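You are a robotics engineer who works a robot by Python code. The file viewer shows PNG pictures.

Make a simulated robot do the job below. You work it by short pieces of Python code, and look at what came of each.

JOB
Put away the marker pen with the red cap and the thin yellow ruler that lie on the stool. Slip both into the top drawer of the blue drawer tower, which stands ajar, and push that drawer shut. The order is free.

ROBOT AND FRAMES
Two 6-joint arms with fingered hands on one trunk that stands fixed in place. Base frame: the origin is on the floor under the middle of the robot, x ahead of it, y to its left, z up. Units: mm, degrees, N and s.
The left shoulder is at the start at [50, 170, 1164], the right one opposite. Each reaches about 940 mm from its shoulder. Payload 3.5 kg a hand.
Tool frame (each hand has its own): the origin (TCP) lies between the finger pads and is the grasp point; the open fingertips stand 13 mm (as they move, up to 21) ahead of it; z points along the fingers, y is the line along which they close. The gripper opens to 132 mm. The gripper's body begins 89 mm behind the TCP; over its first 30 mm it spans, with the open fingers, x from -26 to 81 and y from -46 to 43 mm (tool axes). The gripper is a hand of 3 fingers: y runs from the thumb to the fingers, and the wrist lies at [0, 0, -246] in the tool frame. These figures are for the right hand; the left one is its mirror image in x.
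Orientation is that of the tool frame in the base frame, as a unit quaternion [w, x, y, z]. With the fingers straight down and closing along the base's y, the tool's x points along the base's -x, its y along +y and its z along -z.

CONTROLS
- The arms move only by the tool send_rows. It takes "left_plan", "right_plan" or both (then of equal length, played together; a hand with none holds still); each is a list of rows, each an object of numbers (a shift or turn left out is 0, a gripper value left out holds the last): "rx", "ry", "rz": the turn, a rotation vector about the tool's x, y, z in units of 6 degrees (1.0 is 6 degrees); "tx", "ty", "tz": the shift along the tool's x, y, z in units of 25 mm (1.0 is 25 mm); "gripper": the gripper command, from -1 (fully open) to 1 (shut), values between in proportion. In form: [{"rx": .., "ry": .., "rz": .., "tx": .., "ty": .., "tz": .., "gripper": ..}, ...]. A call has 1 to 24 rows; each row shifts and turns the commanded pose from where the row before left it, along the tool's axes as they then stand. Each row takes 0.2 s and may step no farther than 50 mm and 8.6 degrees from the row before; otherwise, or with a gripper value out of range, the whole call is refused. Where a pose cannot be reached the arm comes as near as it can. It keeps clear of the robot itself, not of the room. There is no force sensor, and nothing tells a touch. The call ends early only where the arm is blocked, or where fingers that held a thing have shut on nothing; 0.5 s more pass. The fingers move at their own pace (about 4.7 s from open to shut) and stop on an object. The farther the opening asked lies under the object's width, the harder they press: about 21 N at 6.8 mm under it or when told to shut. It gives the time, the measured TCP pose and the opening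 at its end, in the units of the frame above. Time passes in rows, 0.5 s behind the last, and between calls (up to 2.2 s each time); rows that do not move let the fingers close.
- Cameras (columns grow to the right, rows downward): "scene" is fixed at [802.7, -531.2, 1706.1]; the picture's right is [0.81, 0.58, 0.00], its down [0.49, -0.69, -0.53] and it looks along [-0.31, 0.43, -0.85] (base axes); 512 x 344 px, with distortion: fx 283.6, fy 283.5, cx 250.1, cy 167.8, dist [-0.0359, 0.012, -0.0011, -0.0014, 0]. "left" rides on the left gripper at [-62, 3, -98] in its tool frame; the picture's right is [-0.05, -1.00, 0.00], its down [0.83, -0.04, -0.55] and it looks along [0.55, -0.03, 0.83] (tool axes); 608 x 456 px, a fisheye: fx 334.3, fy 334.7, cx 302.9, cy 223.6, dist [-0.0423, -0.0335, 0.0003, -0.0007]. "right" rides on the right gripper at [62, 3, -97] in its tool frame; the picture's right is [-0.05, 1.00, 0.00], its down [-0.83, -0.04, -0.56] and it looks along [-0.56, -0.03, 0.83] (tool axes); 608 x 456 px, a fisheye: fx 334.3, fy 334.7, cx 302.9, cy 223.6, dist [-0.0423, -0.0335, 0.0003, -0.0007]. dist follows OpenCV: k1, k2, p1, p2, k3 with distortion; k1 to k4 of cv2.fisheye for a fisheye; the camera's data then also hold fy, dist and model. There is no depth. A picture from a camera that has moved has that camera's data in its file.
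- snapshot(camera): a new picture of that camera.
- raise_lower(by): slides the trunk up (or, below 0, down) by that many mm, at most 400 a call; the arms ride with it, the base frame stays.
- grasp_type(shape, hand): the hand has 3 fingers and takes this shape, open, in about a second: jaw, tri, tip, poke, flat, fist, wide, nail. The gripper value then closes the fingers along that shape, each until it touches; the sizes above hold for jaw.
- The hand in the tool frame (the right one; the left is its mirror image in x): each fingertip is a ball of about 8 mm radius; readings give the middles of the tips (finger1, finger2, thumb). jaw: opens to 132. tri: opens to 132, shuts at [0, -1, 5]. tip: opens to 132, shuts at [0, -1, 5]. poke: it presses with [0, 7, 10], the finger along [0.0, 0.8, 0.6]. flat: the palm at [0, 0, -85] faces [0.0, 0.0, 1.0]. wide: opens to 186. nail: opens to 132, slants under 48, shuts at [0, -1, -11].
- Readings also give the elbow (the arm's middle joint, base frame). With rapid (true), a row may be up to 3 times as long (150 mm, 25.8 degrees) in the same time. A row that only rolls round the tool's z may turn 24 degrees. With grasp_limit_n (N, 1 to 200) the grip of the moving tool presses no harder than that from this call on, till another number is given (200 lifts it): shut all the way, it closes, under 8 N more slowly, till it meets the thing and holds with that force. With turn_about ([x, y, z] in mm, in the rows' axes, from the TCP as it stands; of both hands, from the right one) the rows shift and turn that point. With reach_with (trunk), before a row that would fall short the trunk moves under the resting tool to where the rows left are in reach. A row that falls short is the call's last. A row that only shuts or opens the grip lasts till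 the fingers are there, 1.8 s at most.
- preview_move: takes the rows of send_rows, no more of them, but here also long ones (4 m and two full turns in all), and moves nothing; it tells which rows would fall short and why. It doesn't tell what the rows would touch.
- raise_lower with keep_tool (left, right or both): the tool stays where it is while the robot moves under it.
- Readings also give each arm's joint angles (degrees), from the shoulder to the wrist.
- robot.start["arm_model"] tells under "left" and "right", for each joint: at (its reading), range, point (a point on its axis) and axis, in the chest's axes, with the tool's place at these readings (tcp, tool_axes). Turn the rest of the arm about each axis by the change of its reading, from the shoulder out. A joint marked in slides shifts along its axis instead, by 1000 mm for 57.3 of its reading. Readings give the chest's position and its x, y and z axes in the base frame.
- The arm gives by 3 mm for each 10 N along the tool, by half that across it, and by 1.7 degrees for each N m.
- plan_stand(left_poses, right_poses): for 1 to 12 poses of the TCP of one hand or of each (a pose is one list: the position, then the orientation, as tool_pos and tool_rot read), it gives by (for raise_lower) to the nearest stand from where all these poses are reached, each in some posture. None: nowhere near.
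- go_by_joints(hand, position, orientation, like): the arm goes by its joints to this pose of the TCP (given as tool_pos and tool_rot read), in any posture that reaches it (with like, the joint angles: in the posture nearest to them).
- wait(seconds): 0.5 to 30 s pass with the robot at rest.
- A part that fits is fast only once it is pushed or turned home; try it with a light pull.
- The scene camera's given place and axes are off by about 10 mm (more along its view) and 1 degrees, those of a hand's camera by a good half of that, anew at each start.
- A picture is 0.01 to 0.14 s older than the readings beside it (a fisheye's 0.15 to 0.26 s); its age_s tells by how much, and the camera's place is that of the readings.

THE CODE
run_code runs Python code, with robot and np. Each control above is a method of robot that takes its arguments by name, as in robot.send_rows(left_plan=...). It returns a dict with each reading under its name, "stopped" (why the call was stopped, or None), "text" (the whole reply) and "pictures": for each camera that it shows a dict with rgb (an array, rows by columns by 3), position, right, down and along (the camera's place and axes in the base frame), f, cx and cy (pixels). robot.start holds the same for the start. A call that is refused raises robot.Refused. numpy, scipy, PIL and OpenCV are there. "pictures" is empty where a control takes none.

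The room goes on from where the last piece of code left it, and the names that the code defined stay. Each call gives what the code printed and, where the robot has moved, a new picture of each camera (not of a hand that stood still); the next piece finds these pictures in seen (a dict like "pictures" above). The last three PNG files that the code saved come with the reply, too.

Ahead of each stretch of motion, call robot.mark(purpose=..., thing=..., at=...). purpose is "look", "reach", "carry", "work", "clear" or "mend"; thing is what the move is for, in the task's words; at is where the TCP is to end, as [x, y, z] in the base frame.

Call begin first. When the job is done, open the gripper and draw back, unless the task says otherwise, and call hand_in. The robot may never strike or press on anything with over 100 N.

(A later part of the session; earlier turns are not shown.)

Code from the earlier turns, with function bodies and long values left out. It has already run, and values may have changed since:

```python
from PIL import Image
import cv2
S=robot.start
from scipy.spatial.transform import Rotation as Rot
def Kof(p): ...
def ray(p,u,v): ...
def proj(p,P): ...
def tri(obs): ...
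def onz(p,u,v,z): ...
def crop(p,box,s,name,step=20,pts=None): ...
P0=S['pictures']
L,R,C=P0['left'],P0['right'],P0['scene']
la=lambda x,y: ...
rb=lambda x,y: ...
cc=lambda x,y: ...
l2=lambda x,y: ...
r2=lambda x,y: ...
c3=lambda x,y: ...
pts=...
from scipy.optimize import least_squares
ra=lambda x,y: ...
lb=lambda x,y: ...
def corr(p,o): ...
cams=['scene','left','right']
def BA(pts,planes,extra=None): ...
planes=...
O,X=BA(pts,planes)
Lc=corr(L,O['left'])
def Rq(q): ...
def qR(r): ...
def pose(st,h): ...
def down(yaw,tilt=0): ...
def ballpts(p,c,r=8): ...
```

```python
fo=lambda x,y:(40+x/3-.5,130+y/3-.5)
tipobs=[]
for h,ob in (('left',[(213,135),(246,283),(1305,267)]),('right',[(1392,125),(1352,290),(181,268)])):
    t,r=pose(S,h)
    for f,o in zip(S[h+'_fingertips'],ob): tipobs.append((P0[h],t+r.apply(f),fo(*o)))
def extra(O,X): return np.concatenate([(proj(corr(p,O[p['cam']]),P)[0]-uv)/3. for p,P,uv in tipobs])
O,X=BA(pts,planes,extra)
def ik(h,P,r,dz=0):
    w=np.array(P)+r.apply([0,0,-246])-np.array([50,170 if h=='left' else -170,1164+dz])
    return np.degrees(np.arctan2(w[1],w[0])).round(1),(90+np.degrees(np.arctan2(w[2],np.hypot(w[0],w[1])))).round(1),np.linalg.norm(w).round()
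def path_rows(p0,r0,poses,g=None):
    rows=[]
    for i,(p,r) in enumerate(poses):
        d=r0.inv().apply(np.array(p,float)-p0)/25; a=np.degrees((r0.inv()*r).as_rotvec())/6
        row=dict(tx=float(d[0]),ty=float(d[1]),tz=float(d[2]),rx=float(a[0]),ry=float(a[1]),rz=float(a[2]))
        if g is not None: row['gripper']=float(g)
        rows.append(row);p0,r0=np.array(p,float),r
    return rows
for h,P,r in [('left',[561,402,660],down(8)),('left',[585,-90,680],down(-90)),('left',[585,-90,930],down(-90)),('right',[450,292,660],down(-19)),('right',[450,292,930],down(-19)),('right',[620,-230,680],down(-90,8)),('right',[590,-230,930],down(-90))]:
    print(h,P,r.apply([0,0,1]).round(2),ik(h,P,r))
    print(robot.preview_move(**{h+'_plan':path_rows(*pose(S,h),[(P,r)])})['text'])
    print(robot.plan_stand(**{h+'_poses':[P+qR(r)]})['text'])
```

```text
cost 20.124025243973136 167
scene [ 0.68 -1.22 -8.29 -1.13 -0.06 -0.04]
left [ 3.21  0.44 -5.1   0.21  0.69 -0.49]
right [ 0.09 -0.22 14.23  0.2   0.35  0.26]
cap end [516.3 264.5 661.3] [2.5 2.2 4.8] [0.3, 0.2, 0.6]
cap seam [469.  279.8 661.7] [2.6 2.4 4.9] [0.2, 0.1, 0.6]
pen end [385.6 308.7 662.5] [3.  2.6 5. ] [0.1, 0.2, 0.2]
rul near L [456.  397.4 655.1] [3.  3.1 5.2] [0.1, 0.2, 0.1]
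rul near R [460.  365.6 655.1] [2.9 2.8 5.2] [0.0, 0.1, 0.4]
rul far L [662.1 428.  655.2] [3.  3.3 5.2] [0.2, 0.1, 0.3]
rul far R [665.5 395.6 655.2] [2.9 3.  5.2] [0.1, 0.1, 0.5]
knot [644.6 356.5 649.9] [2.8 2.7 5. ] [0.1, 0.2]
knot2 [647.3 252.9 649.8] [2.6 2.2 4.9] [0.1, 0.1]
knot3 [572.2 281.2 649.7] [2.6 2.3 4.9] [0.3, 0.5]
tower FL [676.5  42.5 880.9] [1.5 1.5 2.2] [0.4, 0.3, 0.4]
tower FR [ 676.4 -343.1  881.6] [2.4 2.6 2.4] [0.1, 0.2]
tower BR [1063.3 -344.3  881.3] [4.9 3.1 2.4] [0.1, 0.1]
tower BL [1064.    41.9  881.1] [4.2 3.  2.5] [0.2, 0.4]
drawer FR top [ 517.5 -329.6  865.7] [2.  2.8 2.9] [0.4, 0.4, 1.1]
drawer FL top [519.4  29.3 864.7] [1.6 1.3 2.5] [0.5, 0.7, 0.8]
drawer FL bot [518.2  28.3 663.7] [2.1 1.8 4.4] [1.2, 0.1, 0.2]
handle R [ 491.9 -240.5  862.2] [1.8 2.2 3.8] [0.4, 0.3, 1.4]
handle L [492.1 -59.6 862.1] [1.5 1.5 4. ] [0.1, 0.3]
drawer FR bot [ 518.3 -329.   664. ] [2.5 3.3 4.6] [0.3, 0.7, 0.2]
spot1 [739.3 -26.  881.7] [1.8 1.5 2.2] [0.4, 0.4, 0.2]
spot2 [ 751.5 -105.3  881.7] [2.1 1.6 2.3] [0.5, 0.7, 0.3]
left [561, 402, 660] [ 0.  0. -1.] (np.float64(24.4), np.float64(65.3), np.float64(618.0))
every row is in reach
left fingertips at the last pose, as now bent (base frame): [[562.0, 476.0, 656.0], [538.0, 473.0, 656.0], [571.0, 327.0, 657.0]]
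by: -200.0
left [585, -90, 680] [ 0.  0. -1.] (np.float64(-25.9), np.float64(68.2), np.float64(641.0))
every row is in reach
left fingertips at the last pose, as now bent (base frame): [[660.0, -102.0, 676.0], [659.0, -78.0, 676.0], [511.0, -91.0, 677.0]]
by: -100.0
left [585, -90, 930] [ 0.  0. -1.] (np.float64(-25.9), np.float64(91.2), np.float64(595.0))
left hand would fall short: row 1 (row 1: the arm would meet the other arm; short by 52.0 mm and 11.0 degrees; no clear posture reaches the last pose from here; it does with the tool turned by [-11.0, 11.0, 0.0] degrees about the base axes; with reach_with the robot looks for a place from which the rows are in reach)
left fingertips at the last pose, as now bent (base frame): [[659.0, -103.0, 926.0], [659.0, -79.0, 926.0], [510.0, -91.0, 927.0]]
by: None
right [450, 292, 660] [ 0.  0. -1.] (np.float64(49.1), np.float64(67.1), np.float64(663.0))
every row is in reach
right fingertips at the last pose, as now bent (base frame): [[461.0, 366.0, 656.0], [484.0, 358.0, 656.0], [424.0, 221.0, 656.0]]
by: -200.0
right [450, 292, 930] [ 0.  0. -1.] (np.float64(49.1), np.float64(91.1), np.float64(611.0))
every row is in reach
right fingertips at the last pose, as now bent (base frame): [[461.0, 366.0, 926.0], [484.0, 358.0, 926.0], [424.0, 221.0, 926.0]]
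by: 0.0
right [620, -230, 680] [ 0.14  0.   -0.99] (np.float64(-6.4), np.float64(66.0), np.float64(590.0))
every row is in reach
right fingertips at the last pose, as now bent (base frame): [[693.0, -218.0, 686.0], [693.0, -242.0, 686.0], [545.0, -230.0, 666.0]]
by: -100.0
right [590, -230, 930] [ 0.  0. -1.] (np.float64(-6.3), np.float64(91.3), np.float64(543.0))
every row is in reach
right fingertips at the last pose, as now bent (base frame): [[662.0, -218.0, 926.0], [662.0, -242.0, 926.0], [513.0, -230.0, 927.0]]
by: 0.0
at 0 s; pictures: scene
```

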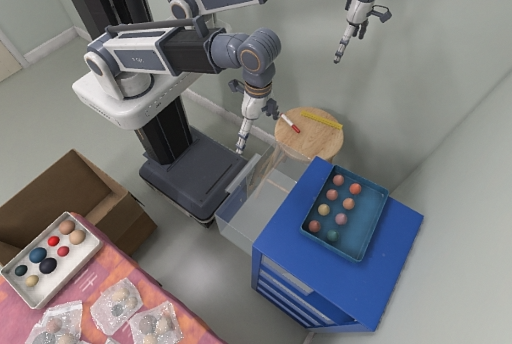

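```python
from scipy.interpolate import BSpline
from scipy.spatial.transform import Slerp
G=lambda w:1-2*w/132.
def curve(ctrl,r0,r1,n,rot_span=(0,1)):
    ctrl=np.array(ctrl,float);k=min(2,len(ctrl)-1)
    t=np.r_[[0]*k,np.linspace(0,1,len(ctrl)-k+1),[1]*k];Q=BSpline(t,ctrl,k)(np.linspace(0,1,600))
    s=np.r_[0,np.cumsum(np.linalg.norm(np.diff(Q,axis=0),axis=1))];s/=s[-1]
    v=np.minimum(1,np.minimum(np.arange(1,n+1),np.arange(n,0,-1))/3.);u=np.cumsum(v)/v.sum()
    sl=Slerp([0,1],Rot.concatenate([r0,r1]))
    return [(np.array([np.interp(a,s,Q[:,j]) for j in range(3)]),sl(np.clip((a-rot_span[0])/(rot_span[1]-rot_span[0]),0,1))) for a in u]
def stats(rows): return max(25*np.linalg.norm([r['tx'],r['ty'],r['tz']]) for r in rows).round(1),max(6*np.linalg.norm([r['rx'],r['ry'],r['rz']]) for r in rows).round(1)
def show(st,hs=('left','right')):
    print('stopped',st['stopped'],'t',st['time'],'chest',st['chest position'])
    for h in hs: print(h,st[h+'_tool_pos'],(Rq(st[h+'_tool_rot'])*Rq([0,0,1,0]).inv()).as_euler('ZYX',degrees=True).round(1),'w',st[h+'_width'],st[h+'_fingertips'])
cmd={h:pose(S,h) for h in ('left','right')}
p0,r0=cmd['right']
tgt=[452,286,760]
ps=curve([p0,[455,60,965],[452,286,880],tgt],r0,down(-18.7),18)
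rows=path_rows(p0,r0,ps,G(32));print(stats(rows))
pv=robot.preview_move(right_plan=rows);print(pv['text'])
if 'every row is in reach' in pv['text']:
    robot.mark(purpose='reach',thing='marker pen with the red cap',at=tgt)
    st=robot.grasp_type(shape='nail',hand='right');show(st)
    st=robot.send_rows(right_plan=rows);cmd['right']=ps[-1];show(st)
```

```text
(np.float64(37.6), np.float64(1.2))
every row is in reach
right fingertips at the last pose, as now bent (base frame): [[463.0, 360.0, 755.0], [486.0, 353.0, 755.0], [427.0, 215.0, 756.0]]
stopped None t 0.9 chest [1.6, 0.1, 1163.8]
left [604.0, 266.5, 1157.7] [-0.1  0.1 -0. ] w 132.0 [[-12.2, 74.0, 4.9], [12.3, 74.1, 5.8], [-0.6, -75.1, 4.2]]
right [549.6, -146.9, 1118.0] [0.  0.1 0. ] w 131.8 [[12.1, 74.3, 5.5], [-12.2, 73.7, 4.7], [-0.6, -75.9, 4.0]]
stopped None t 5.6 chest [1.8, -0.2, 1164.0]
left [604.5, 265.6, 1157.7] [-0.1  0.1 -0. ] w 132.0 [[-12.2, 74.0, 4.9], [12.3, 74.1, 5.8], [-0.6, -75.1, 4.2]]
right [450.6, 287.8, 759.8] [-18.6  -0.1  -0.3] w 31.2 [[11.5, 24.6, -10.5], [-11.2, 23.5, -11.1], [0.3, -24.9, -11.7]]
at 6 s; pictures: scene, right
```

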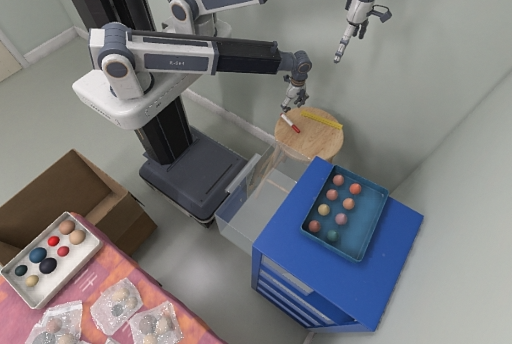

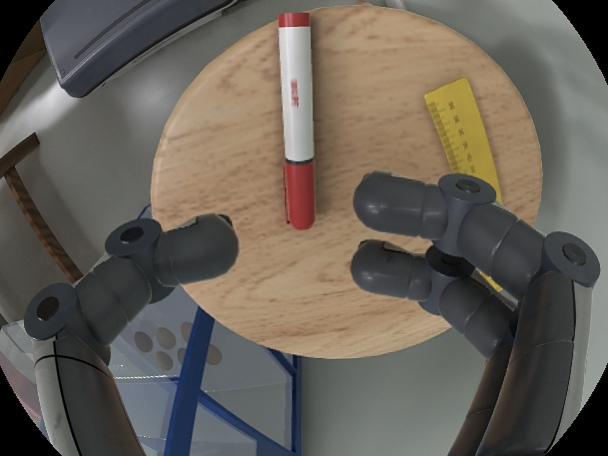

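```python
R1=dict(seen['right'],cam='right');C1=dict(seen['scene'],cam='scene');st1=st
L1=dict(robot.snapshot(camera='left')['pictures']['left'],cam='left')
print({a:b for a,b in R1.items() if a!='rgb'})
Rc=corr(R1,O['right']);t,r=pose(st,'right')
pp=np.concatenate([ballpts(Rc,t+r.apply(f)) for f in st['right_fingertips']]+[proj(Rc,[X[n] for n in list(X)[:10]])])
crop(R1,(180,0,530,310),4,'a.png',pts=pp)
crop(L1,(170,0,450,260),4,'b.png')
crop(C1,(260,40,350,160),8,'c.png',pts=proj(corr(C1,O['scene']),[t+r.apply(f) for f in st['right_fingertips']]))
```

```text
{'position': array([392.6, 310.4, 859.6]), 'right': array([ 0.3687,  0.9295, -0.0026]), 'down': array([ 0.7735, -0.3053,  0.5554]), 'along': array([ 0.5155, -0.2069, -0.8316]), 'f': 334.3, 'cx': 302.9, 'cy': 223.6, 'fy': 334.7, 'dist': array([-0.0423, -0.0335,  0.0003, -0.0007]), 'model': 'fisheye', 'age_s': 0.207, 'cam': 'right'}
at 6 s; pictures: a.png, b.png, c.png
```

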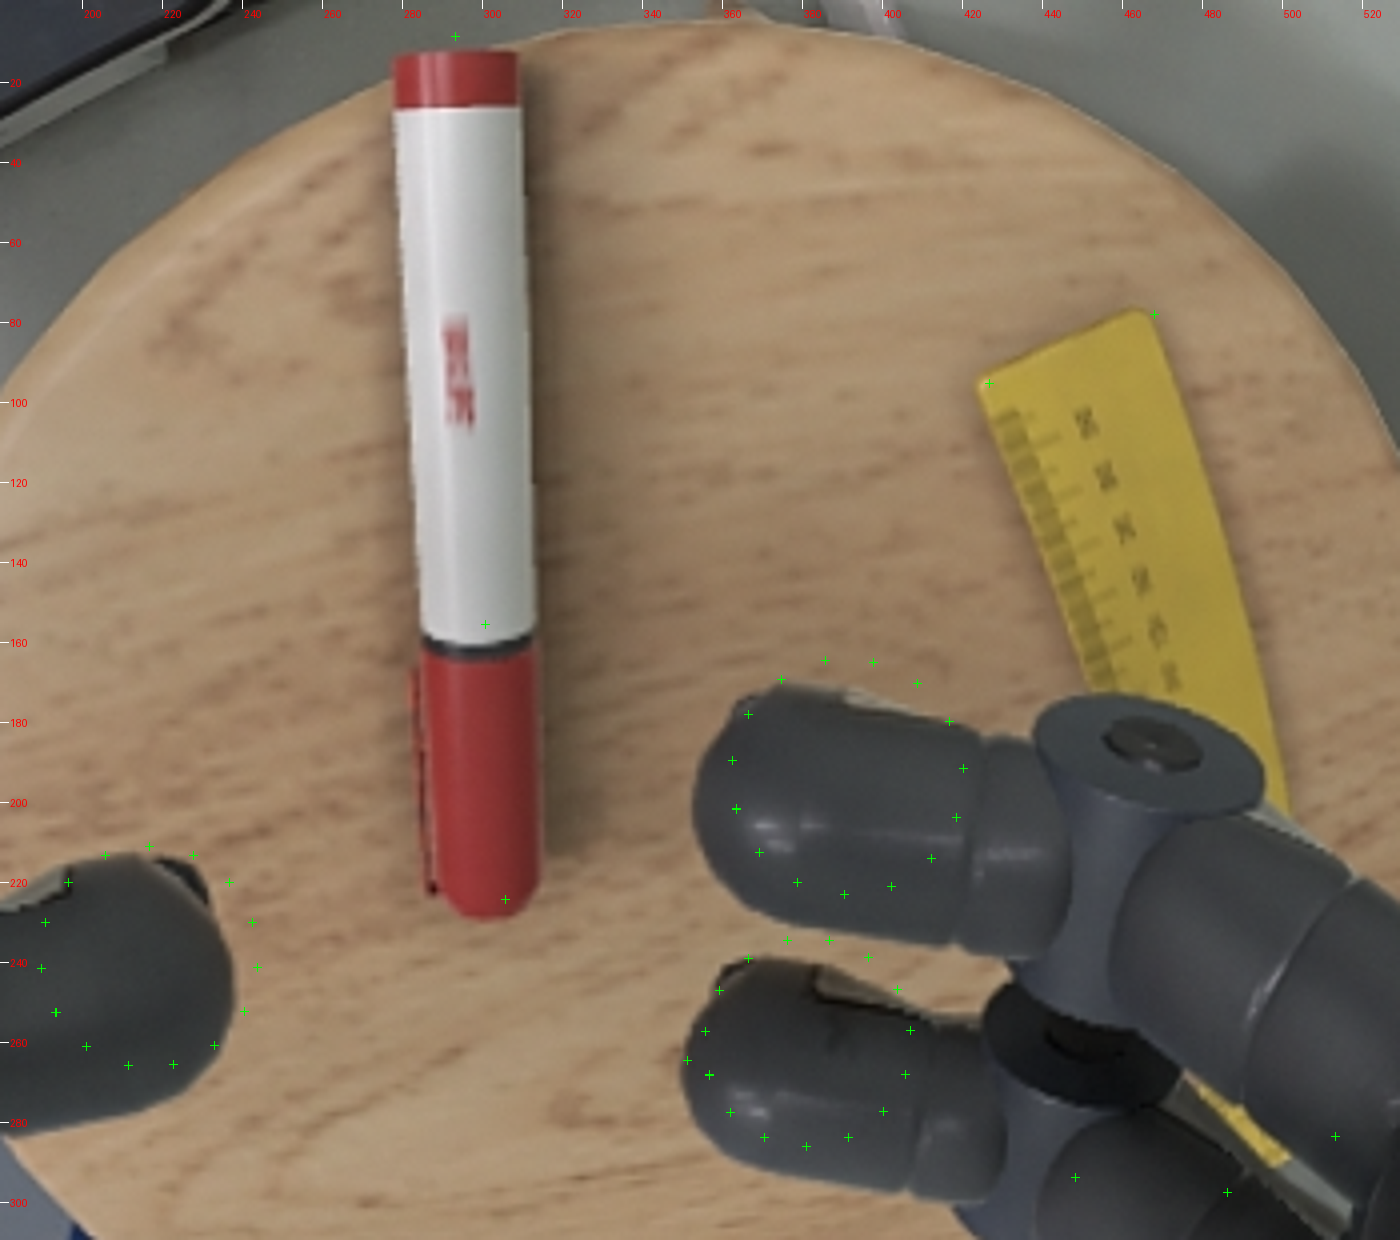

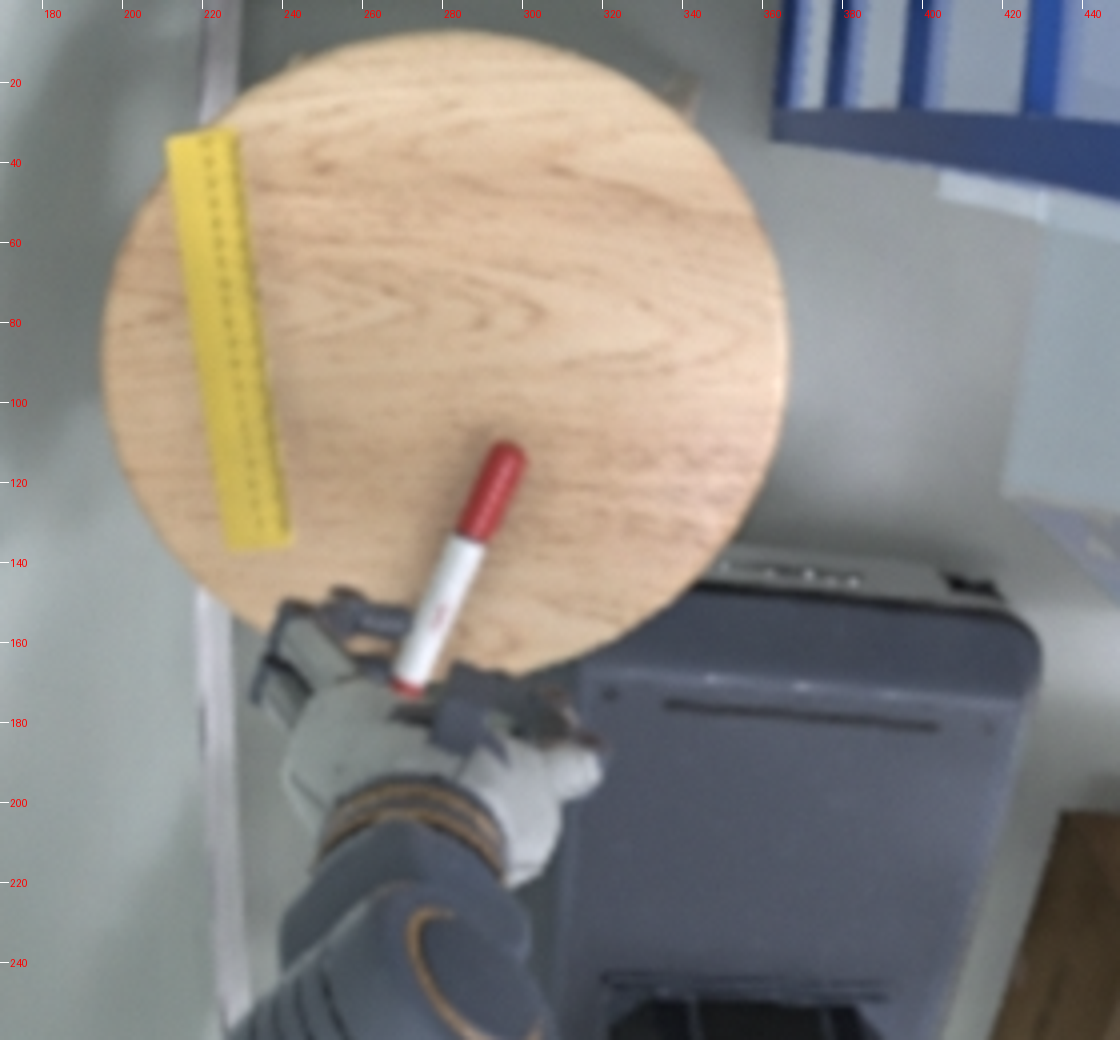

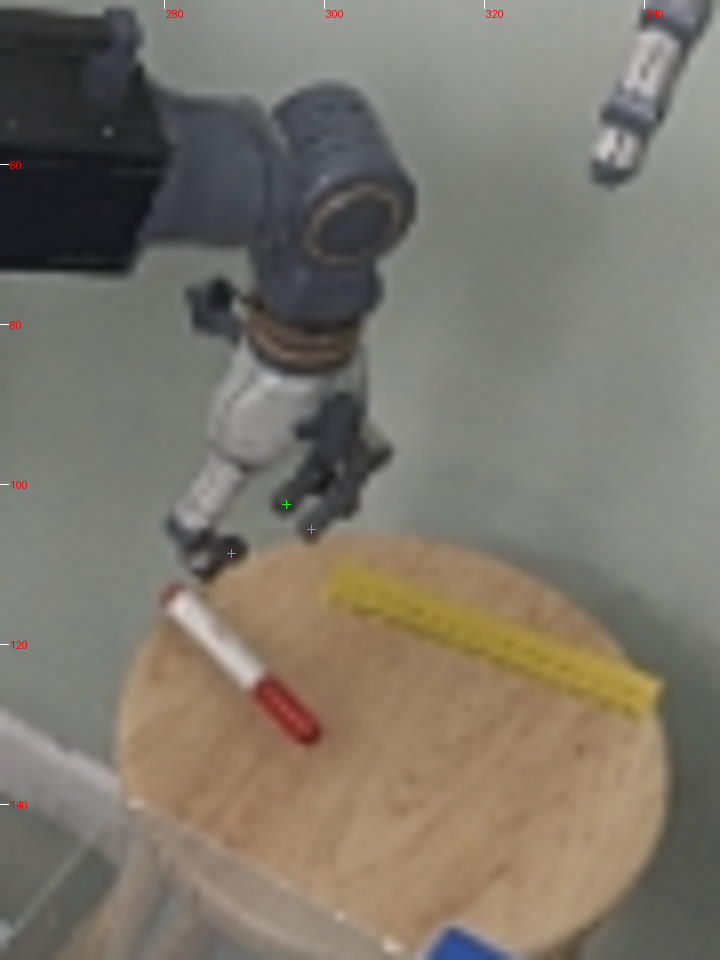

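```python
def ortho(p,z,x0=370,x1=720,y0=120,y1=470,s=1.):
    q=corr(p,O[p['cam']]);xs=np.arange(x1,x0,-s);ys=np.arange(y1,y0,-s)
    XX,YY=np.meshgrid(xs,ys,indexing='ij');uv=proj(q,np.stack([XX.ravel(),YY.ravel(),np.full(XX.size,z)],1)).reshape(*XX.shape,2).astype(np.float32)
    return cv2.remap(p['rgb'],uv[...,0],uv[...,1],cv2.INTER_CUBIC),uv
def bp(im,a=1.5,b=7):
    g=im[...,1].astype(np.float32);return cv2.GaussianBlur(g,(0,0),a)-cv2.GaussianBlur(g,(0,0),b)
def wood(im):
    im=im.astype(float);r,g,b=im[...,0],im[...,1],im[...,2]
    m=(r>110)&(r-b>22)&(b/(r+1)>.48)&(g/(r+1)>.65)
    return cv2.erode(m.astype(np.uint8),np.ones((11,11)))>0
def matches(ref,others,z,hw=14,sr=7,step=22,thr=.75,tag='w'):
    a,ua=ortho(ref,z);A=bp(a);ma=wood(a);out={}
    oth=[]
    for p in others:
        b,ub=ortho(p,z);oth.append((p,bp(b),wood(b),ub))
    for i in range(30,320,step):
        for j in range(30,320,step):
            if not ma[i-hw:i+hw+1,j-hw:j+hw+1].all(): continue
            ob=[(ref,*ua[i,j].astype(float))]
            for p,B,mb,ub in oth:
                if not mb[i-hw:i+hw+1,j-hw:j+hw+1].all(): continue
                c=cv2.matchTemplate(B[i-hw-sr:i+hw+sr+1,j-hw-sr:j+hw+sr+1],A[i-hw:i+hw+1,j-hw:j+hw+1],cv2.TM_CCOEFF_NORMED)
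                k,l=np.unravel_index(c.argmax(),c.shape)
                if c.max()<thr or k in(0,2*sr) or l in (0,2*sr): continue
                dk=.5*(c[k-1,l]-c[k+1,l])/(c[k-1,l]-2*c[k,l]+c[k+1,l]);dl=.5*(c[k,l-1]-c[k,l+1])/(c[k,l-1]-2*c[k,l]+c[k,l+1])
                ob.append((p,*proj(corr(p,O[p['cam']]),[720-(i+k-sr+dk),470-(j+l-sr+dl),z])[0]))
            if len(ob)>1: out[f'{tag}{i}_{j}']=ob
    return out
Image.fromarray(np.hstack([ortho(p,650,s=.7)[0] for p in (L,R,R1)])).save('a.png')
M=matches(R1,[L,R],650);M2=matches(R,[L],650,step=40,tag='v');print(len(M),len(M2))
r1=lambda x,y:(R1,180+x/4-.5,y/4-.5)
for n,o in {'pen end':(456,55),'cap seam':(478,637),'cap end':(490,900),'rul near L':(1150,305),'rul near R':(975,378)}.items(): pts[n]=pts[n][:3]+[r1(*o)]
t,r=pose(st1,'right')
for f,o in zip(st1['right_fingertips'],[(810,800),(785,1068),(122,968)]): tipobs.append((R1,t+r.apply(f),r1(*o)[1:]))
allp={**pts,**M,**M2};pl=[planes[0]+list(M)+list(M2)]+planes[1:]
O,X=BA(allp,pl,extra)
print((extra(O,X)*3).round(1))
```

```text
28 19
cost 37.80492047682836 472
scene [ 1.03 -3.36 -4.87 -1.21 -0.06 -0.03]
left [ 2.89  0.44 -3.87  0.22  0.71 -0.49]
right [ 2.05 -1.13 14.72  0.22  0.26  0.2 ]
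cap end [515.3 264.  660.8] [1.2 0.8 1.7] [0.6, 0.4, 0.4, 0.2]
cap seam [469.7 279.9 662.8] [1.1 0.7 1.8] [0.1, 0.9, 0.6, 0.3]
pen end [388.1 309.4 661.4] [1.  0.7 2.6] [1.5, 1.1, 0.7, 0.4]
rul near L [454.6 398.9 653.1] [1.  1.  1.9] [0.6, 0.4, 0.3, 0.2]
rul near R [459.  365.6 653.3] [1.  0.8 1.8] [0.1, 0.4, 0.6, 0.2]
rul far L [661.5 428.4 653.4] [1.4 1.4 2. ] [0.2, 0.2, 0.3]
rul far R [664.9 396.  653.4] [1.3 1.4 2. ] [0.1, 0.1, 0.6]
knot [643.8 356.4 649.4] [1.3 1.2 1.5] [0.0, 0.0]
knot2 [646.5 253.  649.3] [1.4 1.2 1.5] [0.2, 0.2]
knot3 [571.5 281.2 649.3] [1.3 1.2 1.5] [0.3, 0.4]
tower FL [675.6  43.2 880.6] [1.  1.1 1.2] [0.3, 0.3, 0.2]
tower FR [ 675.6 -341.5  881.4] [1.7 1.4 1.5] [0.1, 0.3]
tower BR [1061.7 -342.5  881. ] [3.  1.8 1.5] [0.1, 0.1]
tower BL [1062.    42.9  880.8] [2.7 2.2 1.6] [0.3, 0.4]
drawer FR top [ 517.  -327.9  865.7] [1.7 1.4 1.8] [0.3, 0.3, 1.0]
drawer FL top [518.9  30.  864.7] [1.3 0.9 1.5] [0.5, 0.8, 1.1]
drawer FL bot [517.7  28.9 663.7] [1.5 1.1 2.1] [1.2, 0.1, 0.2]
handle R [ 491.4 -239.1  861.6] [1.6 1.1 2.7] [0.4, 0.3, 1.6]
handle L [491.6 -58.4 861.6] [1.3 1.2 2.9] [0.1, 0.3]
drawer FR bot [ 517.7 -327.7  664. ] [2.1 1.4 2.3] [0.3, 0.8, 0.2]
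spot1 [738.2 -25.  881.4] [1.2 1.1 1.2] [0.3, 0.2, 0.2]
spot2 [ 750.4 -104.   881.4] [1.5 1.1 1.3] [0.5, 0.5, 0.3]
w52_162 [666.8 309.7 649.7] [1.3 0.8 1.4] [0.1, 0.2, 0.0]
w52_184 [666.9 287.7 649.6] [1.3 0.9 1.4] [0.1, 0.2, 0.0]
w52_206 [666.7 265.8 649.7] [1.3 0.9 1.4] [0.2, 0.3, 0.0]
w52_228 [666.7 244.  649.8] [1.3 0.9 1.4] [0.1, 0.2, 0.0]
w74_184 [646.  287.7 649.1] [1.3 0.8 1.4] [0.1, 0.1, 0.1]
w74_206 [645.7 265.7 649.3] [1.3 0.9 1.4] [0.1, 0.3, 0.1]
w74_228 [645.5 243.9 649.5] [1.3 0.9 1.3] [0.0, 0.1, 0.2]
w74_250 [645.1 221.9 649.6] [1.3 0.9 1.3] [0.2, 0.4, 0.1]
w96_206 [624.1 265.7 649. ] [1.2 0.8 1.4] [0.1, 0.1, 0.2]
w96_228 [623.9 243.8 649.2] [1.2 0.8 1.3] [0.1, 0.1, 0.1]
w96_250 [623.4 222.  649.6] [1.3 0.9 1.3] [0.1, 0.2, 0.2]
w96_272 [622.9 200.3 649.9] [1.3 0.9 1.3] [0.2, 0.2, 0.1]
w118_228 [602.4 243.5 648.9] [1.2 0.8 1.4] [0.2, 0.2, 0.2]
w118_250 [602.1 221.7 649.1] [1.2 0.9 1.3] [0.1, 0.1, 0.1]
w118_272 [601.6 200.  649.6] [1.2 0.9 1.3] [0.0, 0.1, 0.1]
w118_294 [601.1 178.3 649.9] [1.3 0.9 1.3] [0.1, 0.2, 0.2]
w140_228 [580.4 243.5 648.8] [1.2 0.8 1.4] [0.2, 0.2, 0.3]
w140_250 [580.  221.8 649.2] [1.2 0.9 1.3] [0.1, 0.2, 0.1]
w140_272 [579.8 199.9 649.4] [1.2 0.9 1.3] [0.0, 0.0, 0.1]
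w140_294 [579.3 178.4 649.8] [1.2 0.9 1.3] [0.2, 0.2, 0.1]
w162_228 [558.3 243.7 649. ] [1.2 0.8 1.4] [0.1, 0.2, 0.2]
w162_250 [558.1 221.7 649.1] [1.2 0.8 1.3] [0.1, 0.1, 0.1]
w250_140 [470.  331.7 649.3] [1.  0.7 1.5] [0.1, 0.2, 0.2]
w272_140 [448.1 331.8 649.6] [0.9 0.7 1.5] [0.3, 0.3, 1.2]
w272_228 [447.9 243.9 649.6] [1.  0.8 1.4] [0.1, 0.2, 0.1]
w272_250 [447.9 222.2 650. ] [1.1 0.8 1.5] [0.2, 0.2, 0.3]
w294_118 [426.  353.6 649.7] [0.9 0.8 1.5] [0.0, 0.2, 0.3]
w294_228 [426.  244.  649.8] [1.  0.8 1.5] [0.1, 0.4]
v70_110 [649.  359.2 649.5] [1.3 1.2 1.5] [0.2, 0.1]
v70_150 [649.  320.  649.4] [1.3 1.2 1.5] [0.0, 0.0]
v70_190 [649.  280.1 649.4] [1.3 1.2 1.5] [0.0, 0.0]
v70_230 [648.8 239.8 649.6] [1.3 1.2 1.5] [0.2, 0.1]
v110_110 [609.3 360.1 649.3] [1.3 1.2 1.5] [0.1, 0.1]
v110_150 [609.2 320.5 649.3] [1.3 1.2 1.5] [0.2, 0.1]
v110_190 [609.3 281.  649.2] [1.3 1.2 1.5] [0.3, 0.2]
v110_230 [609.3 240.6 649.3] [1.3 1.2 1.5] [0.1, 0.1]
v110_270 [608.9 200.3 649.5] [1.4 1.1 1.5] [0.1, 0.1]
v150_110 [569.5 359.5 649.4] [1.3 1.2 1.5] [0.2, 0.1]
v150_150 [569.3 321.  649.2] [1.3 1.2 1.5] [0.3, 0.2]
v150_190 [569.5 281.1 649.2] [1.3 1.2 1.5] [0.3, 0.2]
v150_230 [569.3 241.1 649.2] [1.3 1.2 1.5] [0.3, 0.2]
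v150_270 [569.2 200.5 649.4] [1.3 1.1 1.5] [0.1, 0.0]
v190_150 [529.6 320.6 649.2] [1.3 1.2 1.5] [0.2, 0.2]
v190_270 [529.2 200.6 649.4] [1.3 1.1 1.5] [0.1, 0.1]
v230_150 [489.5 320.3 649.3] [1.3 1.2 1.5] [0.1, 0.1]
v230_270 [489.4 200.1 649.5] [1.4 1.1 1.5] [0.1, 0.1]
v270_230 [449.3 239.7 649.6] [1.4 1.2 1.5] [0.2, 0.2]
[-0.5 -0.9  0.5 -0.  -0.9  0.5 -2.4  0.5 -3.3  4.1 -4.5  5.7  3.7 -2.6
  0.4 -2.8  0.4  0.4]
at 6 s; pictures: a.png
```

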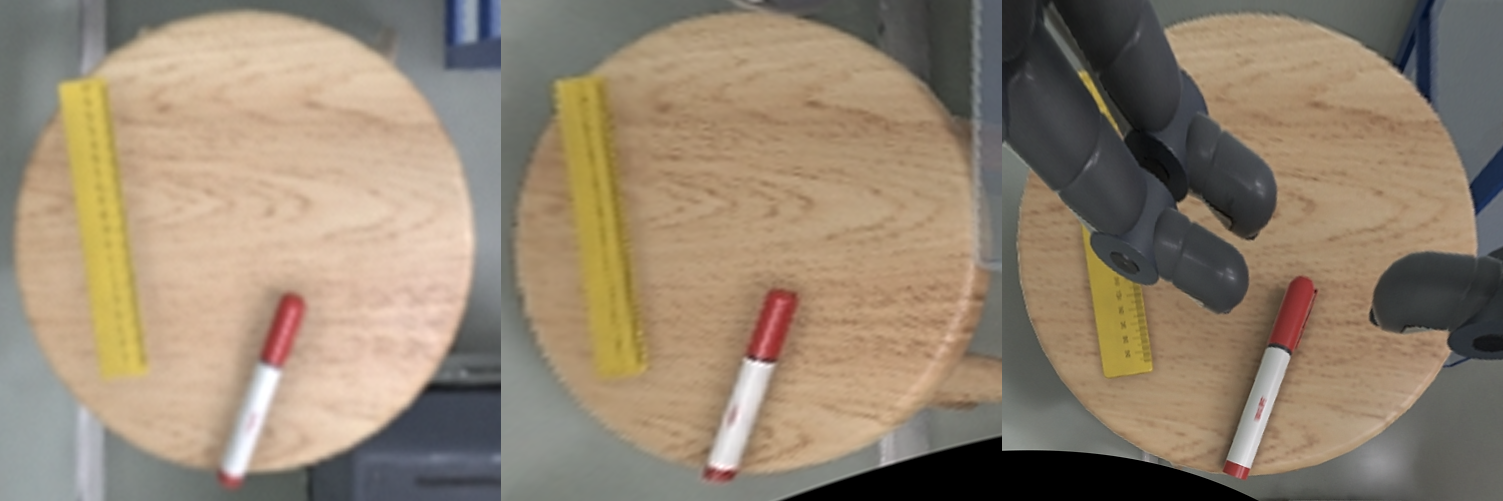

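```python
p0,r0=cmd['right'];tgt=np.array([453.5,285.2,647.0]);r1_=down(-19.6)
ps=[(np.array([*tgt[:2],z]),r1_) for z in (745,720,695,675,661,653,649,647)]
rows=path_rows(p0,r0,ps)
robot.mark(purpose='reach',thing='marker pen with the red cap',at=tgt.tolist())
st=robot.send_rows(right_plan=rows);cmd['right']=ps[-1];show(st,['right'])
```

```text
stopped None t 7.5 chest [1.8, -0.2, 1163.9]
right [453.6, 285.6, 646.9] [-19.5  -0.2  -0.2] w 31.2 [[11.5, 24.6, -10.5], [-11.2, 23.5, -11.1], [0.3, -24.9, -11.7]]
at 8 s; pictures: scene, right
```

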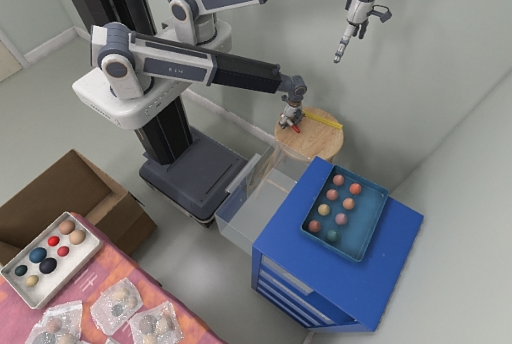

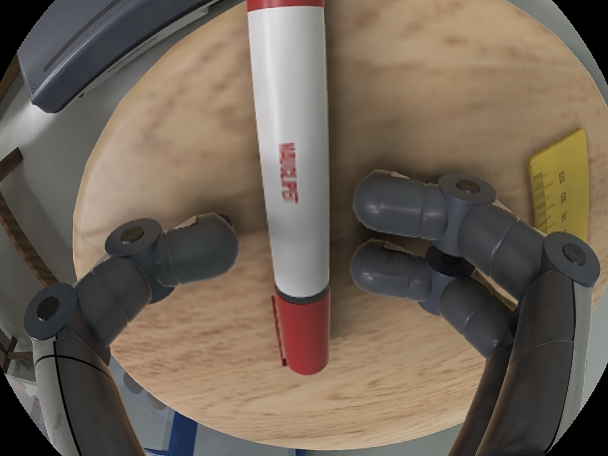

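```python
R2=dict(seen['right'],cam='right');st2=st
M3=matches(R2,[R1],649.5,step=12,hw=11,tag='u')
zz=np.array([tri([(corr(p,O['right']),u,v) for p,u,v in o])[0] for o in M3.values()]);print(len(zz),np.median(zz[:,2]),zz[:,2].std());print(zz[zz[:,0]<500])
Rc=corr(R2,O['right'])
print(onz(Rc,275,288,658),onz(Rc,329,286,658),onz(Rc,248,12,658),onz(Rc,325,8,658))
print(tri([(Rc,302,287),(corr(R1,O['right']),*r1(478,637)[1:])]))
crop(R2,(150,100,608,400),3,'a.png')
```

```text
11 643.7 1.9722035333249706
[[491.5 231.4 644.1]
 [438.  369.3 648.1]
 [428.  362.3 639.1]]
[469.  272.1 658. ] [474.7 288.2 658. ] [394.3 299.6 658. ] [400.1 315.2 658. ]
(array([472. , 279.6, 657.5]), [0.5, 0.5])
at 8 s; pictures: a.png
```

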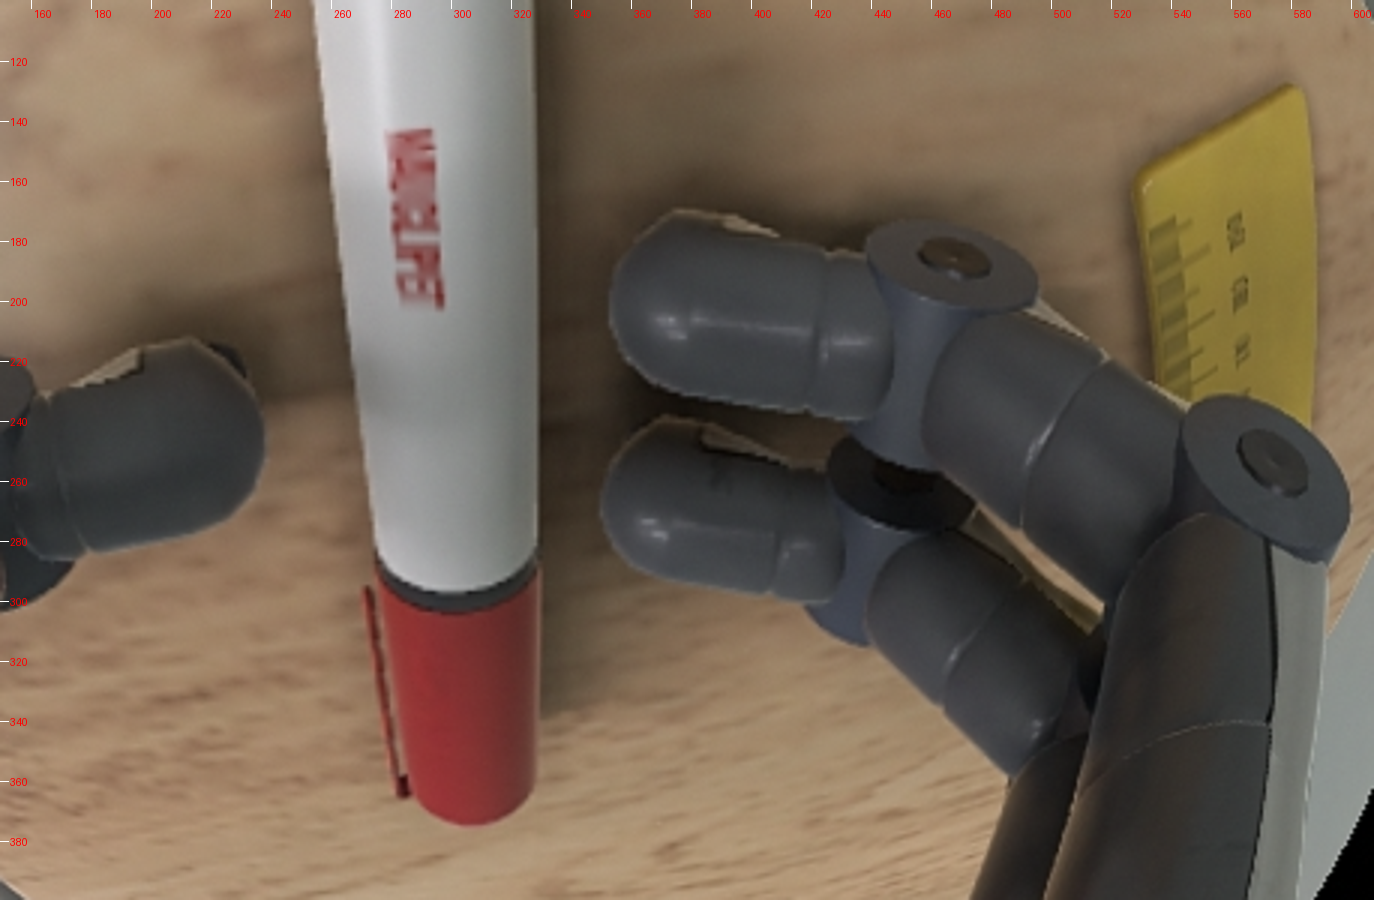

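```python
p0,r0=cmd['right'];p1=p0+[0,0,-2.5]
rows=path_rows(p0,r0,[(p1,r0)])+[dict(gripper=1.0),dict(gripper=1.0)]
st=robot.send_rows(right_plan=rows,grasp_limit_n=7);cmd['right']=(p1,r0);show(st,['right'])
crop(st['pictures']['right'],(100,100,520,400),2,'a.png')
if 8<st['right_width']<22:
    ps=[(p1+[0,0,d],r0) for d in (8,16,28,48,70)]
    robot.mark(purpose='carry',thing='marker pen with the red cap',at=ps[-1][0].tolist())
    st=robot.send_rows(right_plan=path_rows(p1,r0,ps));cmd['right']=ps[-1];show(st,['right'])
```

```text
stopped None t 9.4 chest [1.8, -0.2, 1164.0]
right [453.1, 284.2, 645.3] [-19.5  -0.2  -0.2] w 12.9 [[12.5, 12.8, -11.4], [-11.6, 13.4, -11.0], [-0.2, -16.8, -11.8]]
Traceback (most recent call last):
  File "code12", line 5, in <module>
    crop(st['pictures']['right'],(100,100,520,400),2,'a.png')
         ~~~~~~~~~~~~~~^^^^^^^^^
KeyError: 'right'
at 9 s; pictures: scene, right
```

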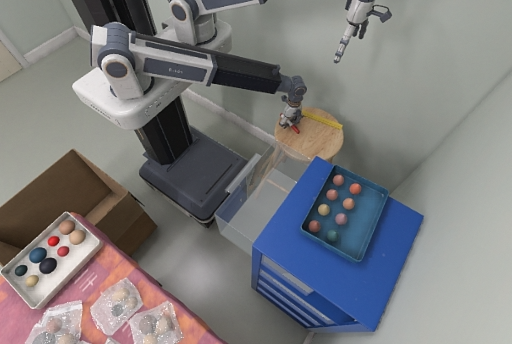

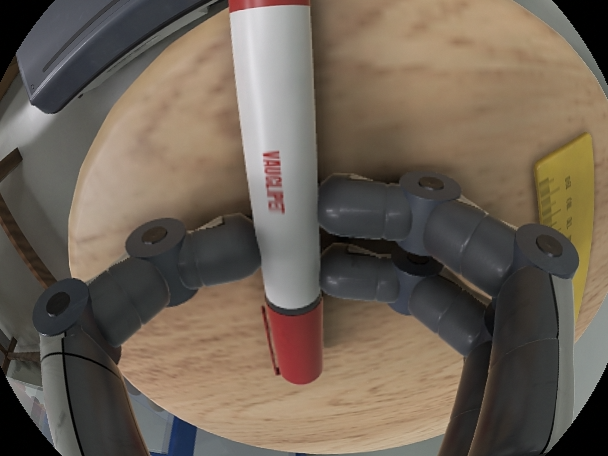

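```python
R3=dict(seen['right'],cam='right');Rc=corr(R3,O['right']);t,r=pose(st,'right')
def intool(pc,t,r,u,v,x):
    o,d=ray(pc,u,v);o=r.inv().apply(o-t);d=r.inv().apply(d);return (o+d*(x-o[0])/d[0]).round(1)
for n,u,v,x in [('f pip',548,248,22),('f pip edge',578,256,21),('f dip',430,183,21),('t pip',58,305,11),('t pip edge',33,315,10),('t dip',154,234,10)]: print(n,intool(Rc,t,r,u,v,x))
t2,r2_=pose(st2,'right');Rc2=corr(R2,O['right'])
for n,u,v,x in [('f pip',574,252,22),('f pip edge',600,263,21),('t pip',48,307,11),('t pip edge',24,320,10)]: print('w31',n,intool(Rc2,t2,r2_,u,v,x))
t0,r0_=pose(S,'right');Rc0=corr(R,O['right'])
for n,u,v,x in [('f pip edge',597,265,21),('t pip edge',29,318,10),('f dip edge',556,192,20),('t dip edge',53,246,9)]: print('open',n,intool(Rc0,t0,r0_,u,v,x))
L3=dict(robot.snapshot(camera='left')['pictures']['left'],cam='left')
grid=lambda t,r:[t+r.apply([0,y,z]) for y in(-70,-60,-50,50,60,70) for z in(-40,-90,-138)]
crop(L3,(225,105,335,205),10,'a.png',pts=proj(corr(L3,O['left']),grid(t,r)))
crop(L1,(225,130,335,230),10,'b.png',pts=proj(corr(L1,O['left']),grid(*pose(st1,'right'))))
```

```text
f pip [ 22.   52.  -47.8]
f pip edge [ 21.   61.1 -50.6]
f dip [ 21.   35.1 -18.8]
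t pip [ 11.  -53.4 -47.9]
t pip edge [ 10.  -62.8 -52. ]
t dip [ 10.  -35.8 -18.6]
w31 f pip [ 22.   56.1 -51.5]
w31 f pip edge [ 21.   64.5 -55.4]
w31 t pip [ 11.  -57.  -50.2]
w31 t pip edge [ 10.  -65.8 -55.3]
open f pip edge [ 21.   65.7 -55.3]
open t pip edge [ 10.  -62.8 -54.2]
open f dip edge [ 20.   76.7 -23.3]
open t dip edge [  9.  -75.3 -22.7]
at 9 s; pictures: a.png, b.png
```

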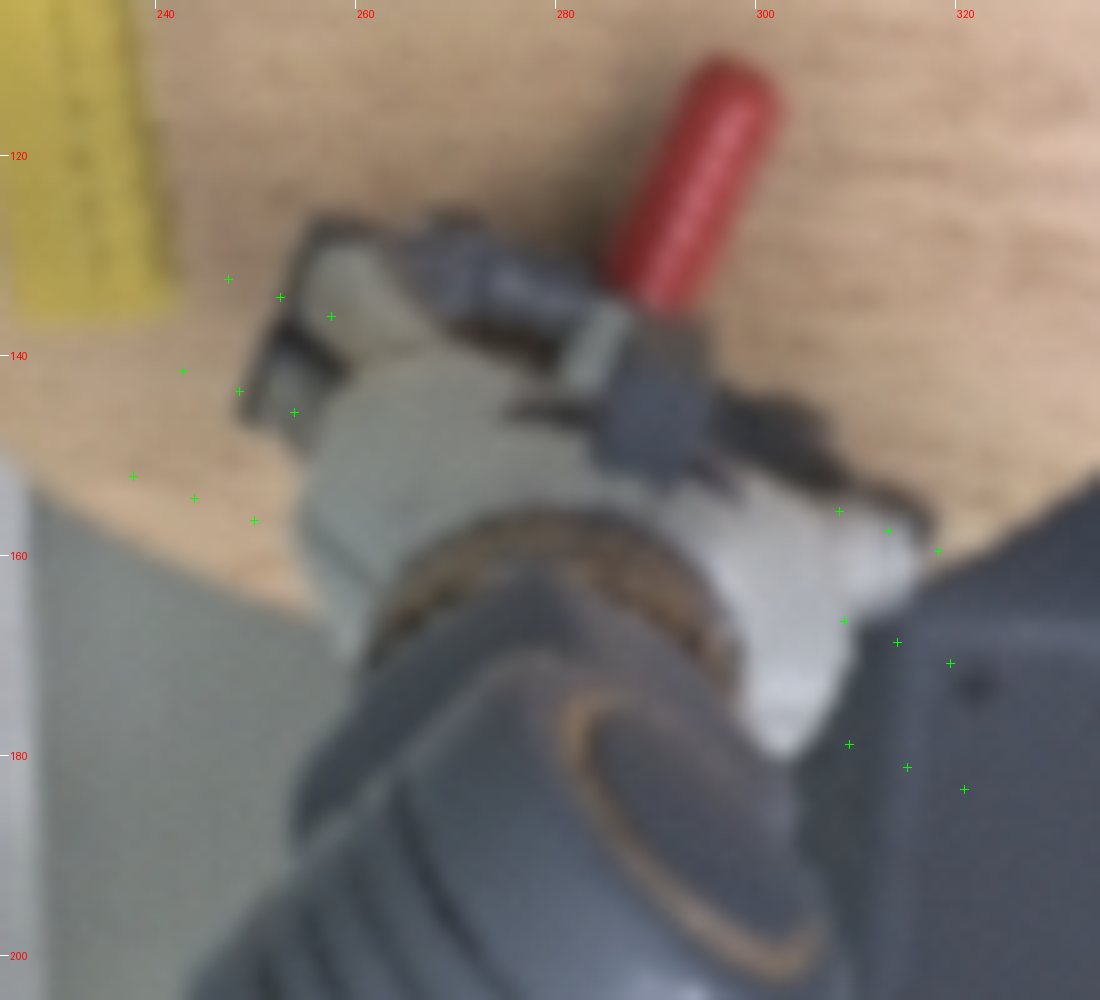

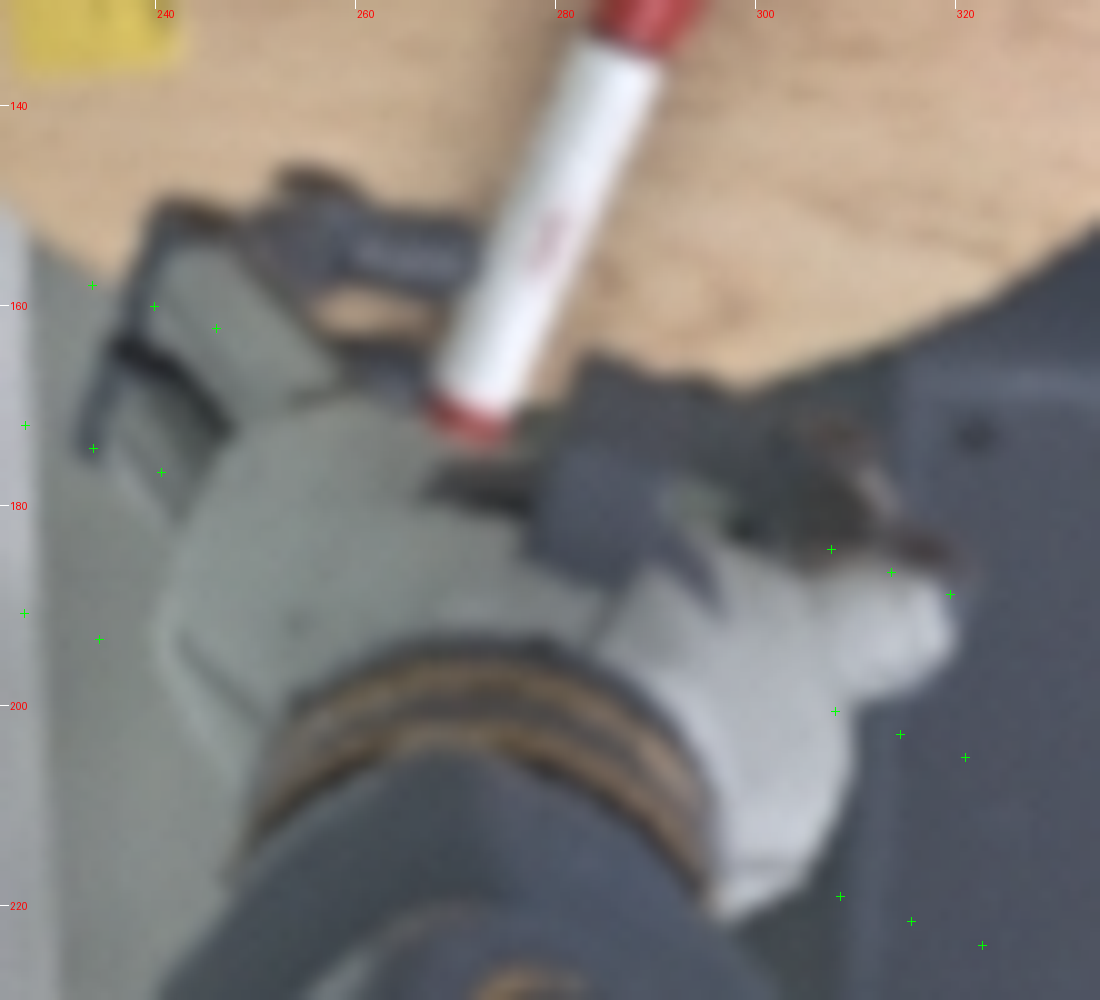

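```python
Xb=tri([(corr(C1,O['scene']),302,91.4),(corr(L1,O['left']),286.5,177.5)]);t1,rr=pose(st1,'right');print(Xb,rr.inv().apply(Xb[0]-t1))
p1,r0=cmd['right']
ps=[(p1+[0,0,d],r0) for d in (8,16,28,48,75)]
robot.mark(purpose='carry',thing='marker pen with the red cap',at=[598,-232,925])
st=robot.send_rows(right_plan=path_rows(p1,r0,ps));cmd['right']=ps[-1];show(st,['right'])
```

```text
(array([486.6, 272.3, 891.3]), [2.1, 2.1]) [ -39.19361629   -3.95740298 -131.44085896]
stopped None t 10.8 chest [1.8, -0.2, 1163.9]
right [452.9, 286.2, 722.8] [-19.5  -0.2  -0.2] w 12.5 [[11.7, 12.3, -11.2], [-12.1, 12.3, -10.6], [-0.2, -16.8, -11.8]]
at 11 s; pictures: scene, right
```

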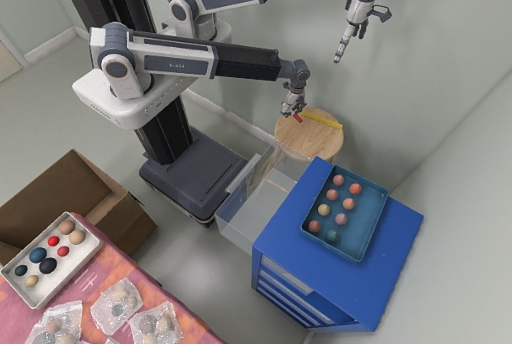

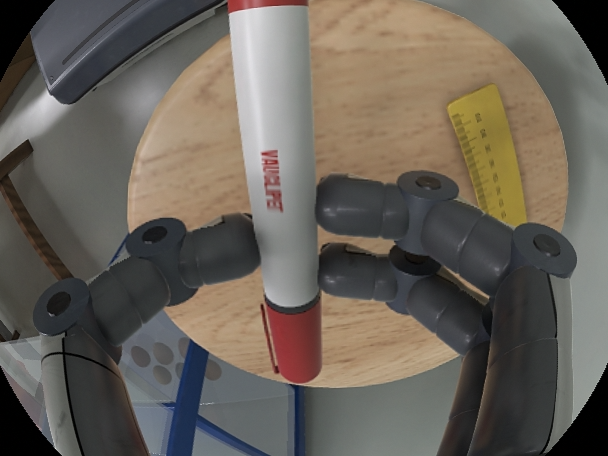

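```python
pR,rR=cmd['right'];tR=[598,-232,925]
psR=curve([pR,[470,250,940],[598,-60,945],tR],rR,down(-90),24,(.1,.9))
pL,rL=cmd['left'];tL=[560,397,750]
psL=[(pL,rL)]*9+curve([pL,[572,397,1000],tL],rL,down(8.3),15)
rowsR=path_rows(pR,rR,psR);rowsL=path_rows(pL,rL,psL)
for q in rowsL[9:]: q['gripper']=G(43)
print(stats(rowsR),stats(rowsL));print(np.array([p for p,_ in psR]).round()[5:16])
pv=robot.preview_move(right_plan=rowsR,left_plan=rowsL);print(pv['text'])
if 'fall short' not in pv['text']:
    robot.mark(purpose='reach',thing='thin yellow ruler',at=tL)
    robot.grasp_type(shape='nail',hand='left')
    robot.mark(purpose='carry',thing='marker pen with the red cap',at=tR)
    st=robot.send_rows(right_plan=rowsR,left_plan=rowsL);cmd['right']=psR[-1];cmd['left']=psL[-1];show(st)
```

```text
(np.float64(30.5), np.float64(4.0)) (np.float64(33.8), np.float64(0.6))
[[474. 238. 862.]
 [482. 220. 885.]
 [491. 199. 906.]
 [500. 176. 922.]
 [511. 150. 934.]
 [523. 122. 940.]
 [534.  94. 943.]
 [545.  66. 943.]
 [555.  37. 943.]
 [565.   8. 942.]
 [572. -21. 941.]]
every row is in reach
left fingertips at the last pose, as now bent (base frame): [[561.0, 471.0, 746.0], [537.0, 468.0, 746.0], [571.0, 322.0, 747.0]]
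right fingertips at the last pose, as now bent (base frame): [[608.0, -220.0, 937.0], [608.0, -244.0, 937.0], [579.0, -232.0, 938.0]]
stopped None t 17.6 chest [1.5, -0.7, 1163.0]
left [557.8, 397.1, 751.3] [ 8.1  0.  -0.1] w 41.4 [[-12.0, 28.3, -11.0], [11.8, 28.9, -10.9], [0.4, -30.1, -12.0]]
right [596.8, -230.9, 927.0] [-89.8  -0.    0.2] w 12.4 [[11.7, 12.3, -11.2], [-12.1, 12.3, -10.6], [-0.2, -16.8, -11.8]]
at 18 s; pictures: scene, right, left
```

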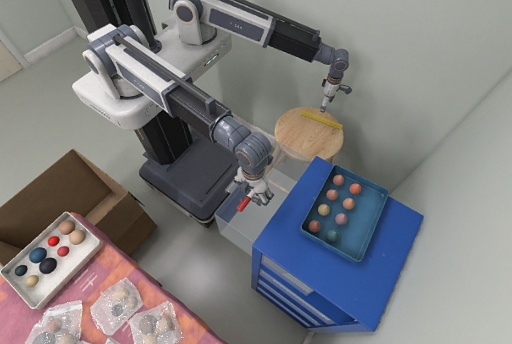

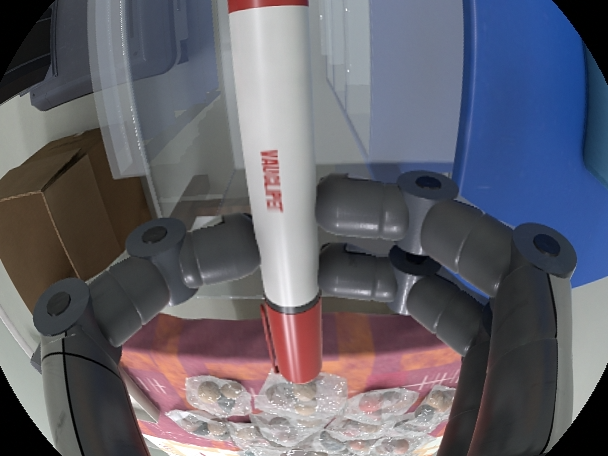

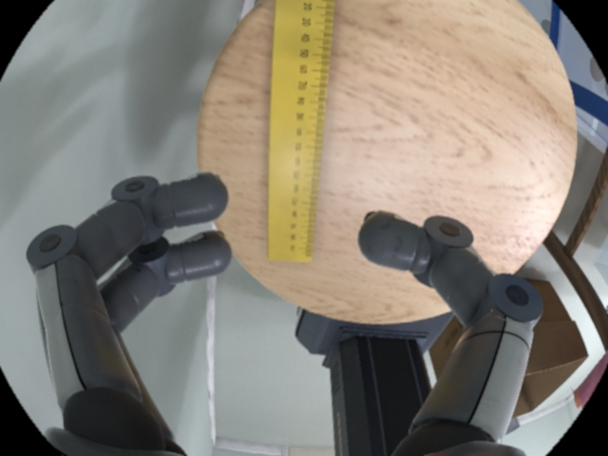

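```python
R4=dict(seen['right'],cam='right');L4=dict(seen['left'],cam='left');st4=st
line=lambda a,b,n=20:np.linspace(a,b,n)
E=np.concatenate([line(X['tower FL'],X['tower FR']),line(X['drawer FL top'],X['drawer FR top']),line(X['drawer FL bot'],X['drawer FR bot']),line(X['handle L'],X['handle R']),line(X['drawer FR top'],X['drawer FR top']+[160,0,0],8),line(X['drawer FR bot'],X['drawer FR bot']+[200,0,0],8)])
crop(R4,(60,0,560,340),3,'a.png',pts=proj(corr(R4,O['right']),E[E[:,1]<-120]))
t,r=pose(st,'left');Lc=corr(L4,O['left'])
pp=np.concatenate([ballpts(Lc,t+r.apply(f)) for f in st['left_fingertips']]+[proj(Lc,line(X['rul near L'],X['rul far L'],9)),proj(Lc,line(X['rul near R'],X['rul far R'],9))])
crop(L4,(140,0,460,300),4,'b.png',pts=pp)
M4=matches(L4,[L,R,R1],649,step=24,tag='t');print(len(M4))
for nm,pp_ in (('R',R),('R1',R1),('L',L)):
    zz=np.array([tri([(corr(p,O[p['cam']]),u,v) for p,u,v in o if p is L4 or p is pp_])[0] for o in M4.values() if any(p is pp_ for p,_,_ in o)]);print(nm,len(zz),np.median(zz[:,2]),zz[:,2].std())
```

```text
37
R 37 648.5 0.8817689240125655
R1 17 649.0 0.68644815730275
L 37 648.5 0.9325930139829044
at 18 s; pictures: a.png, b.png
```

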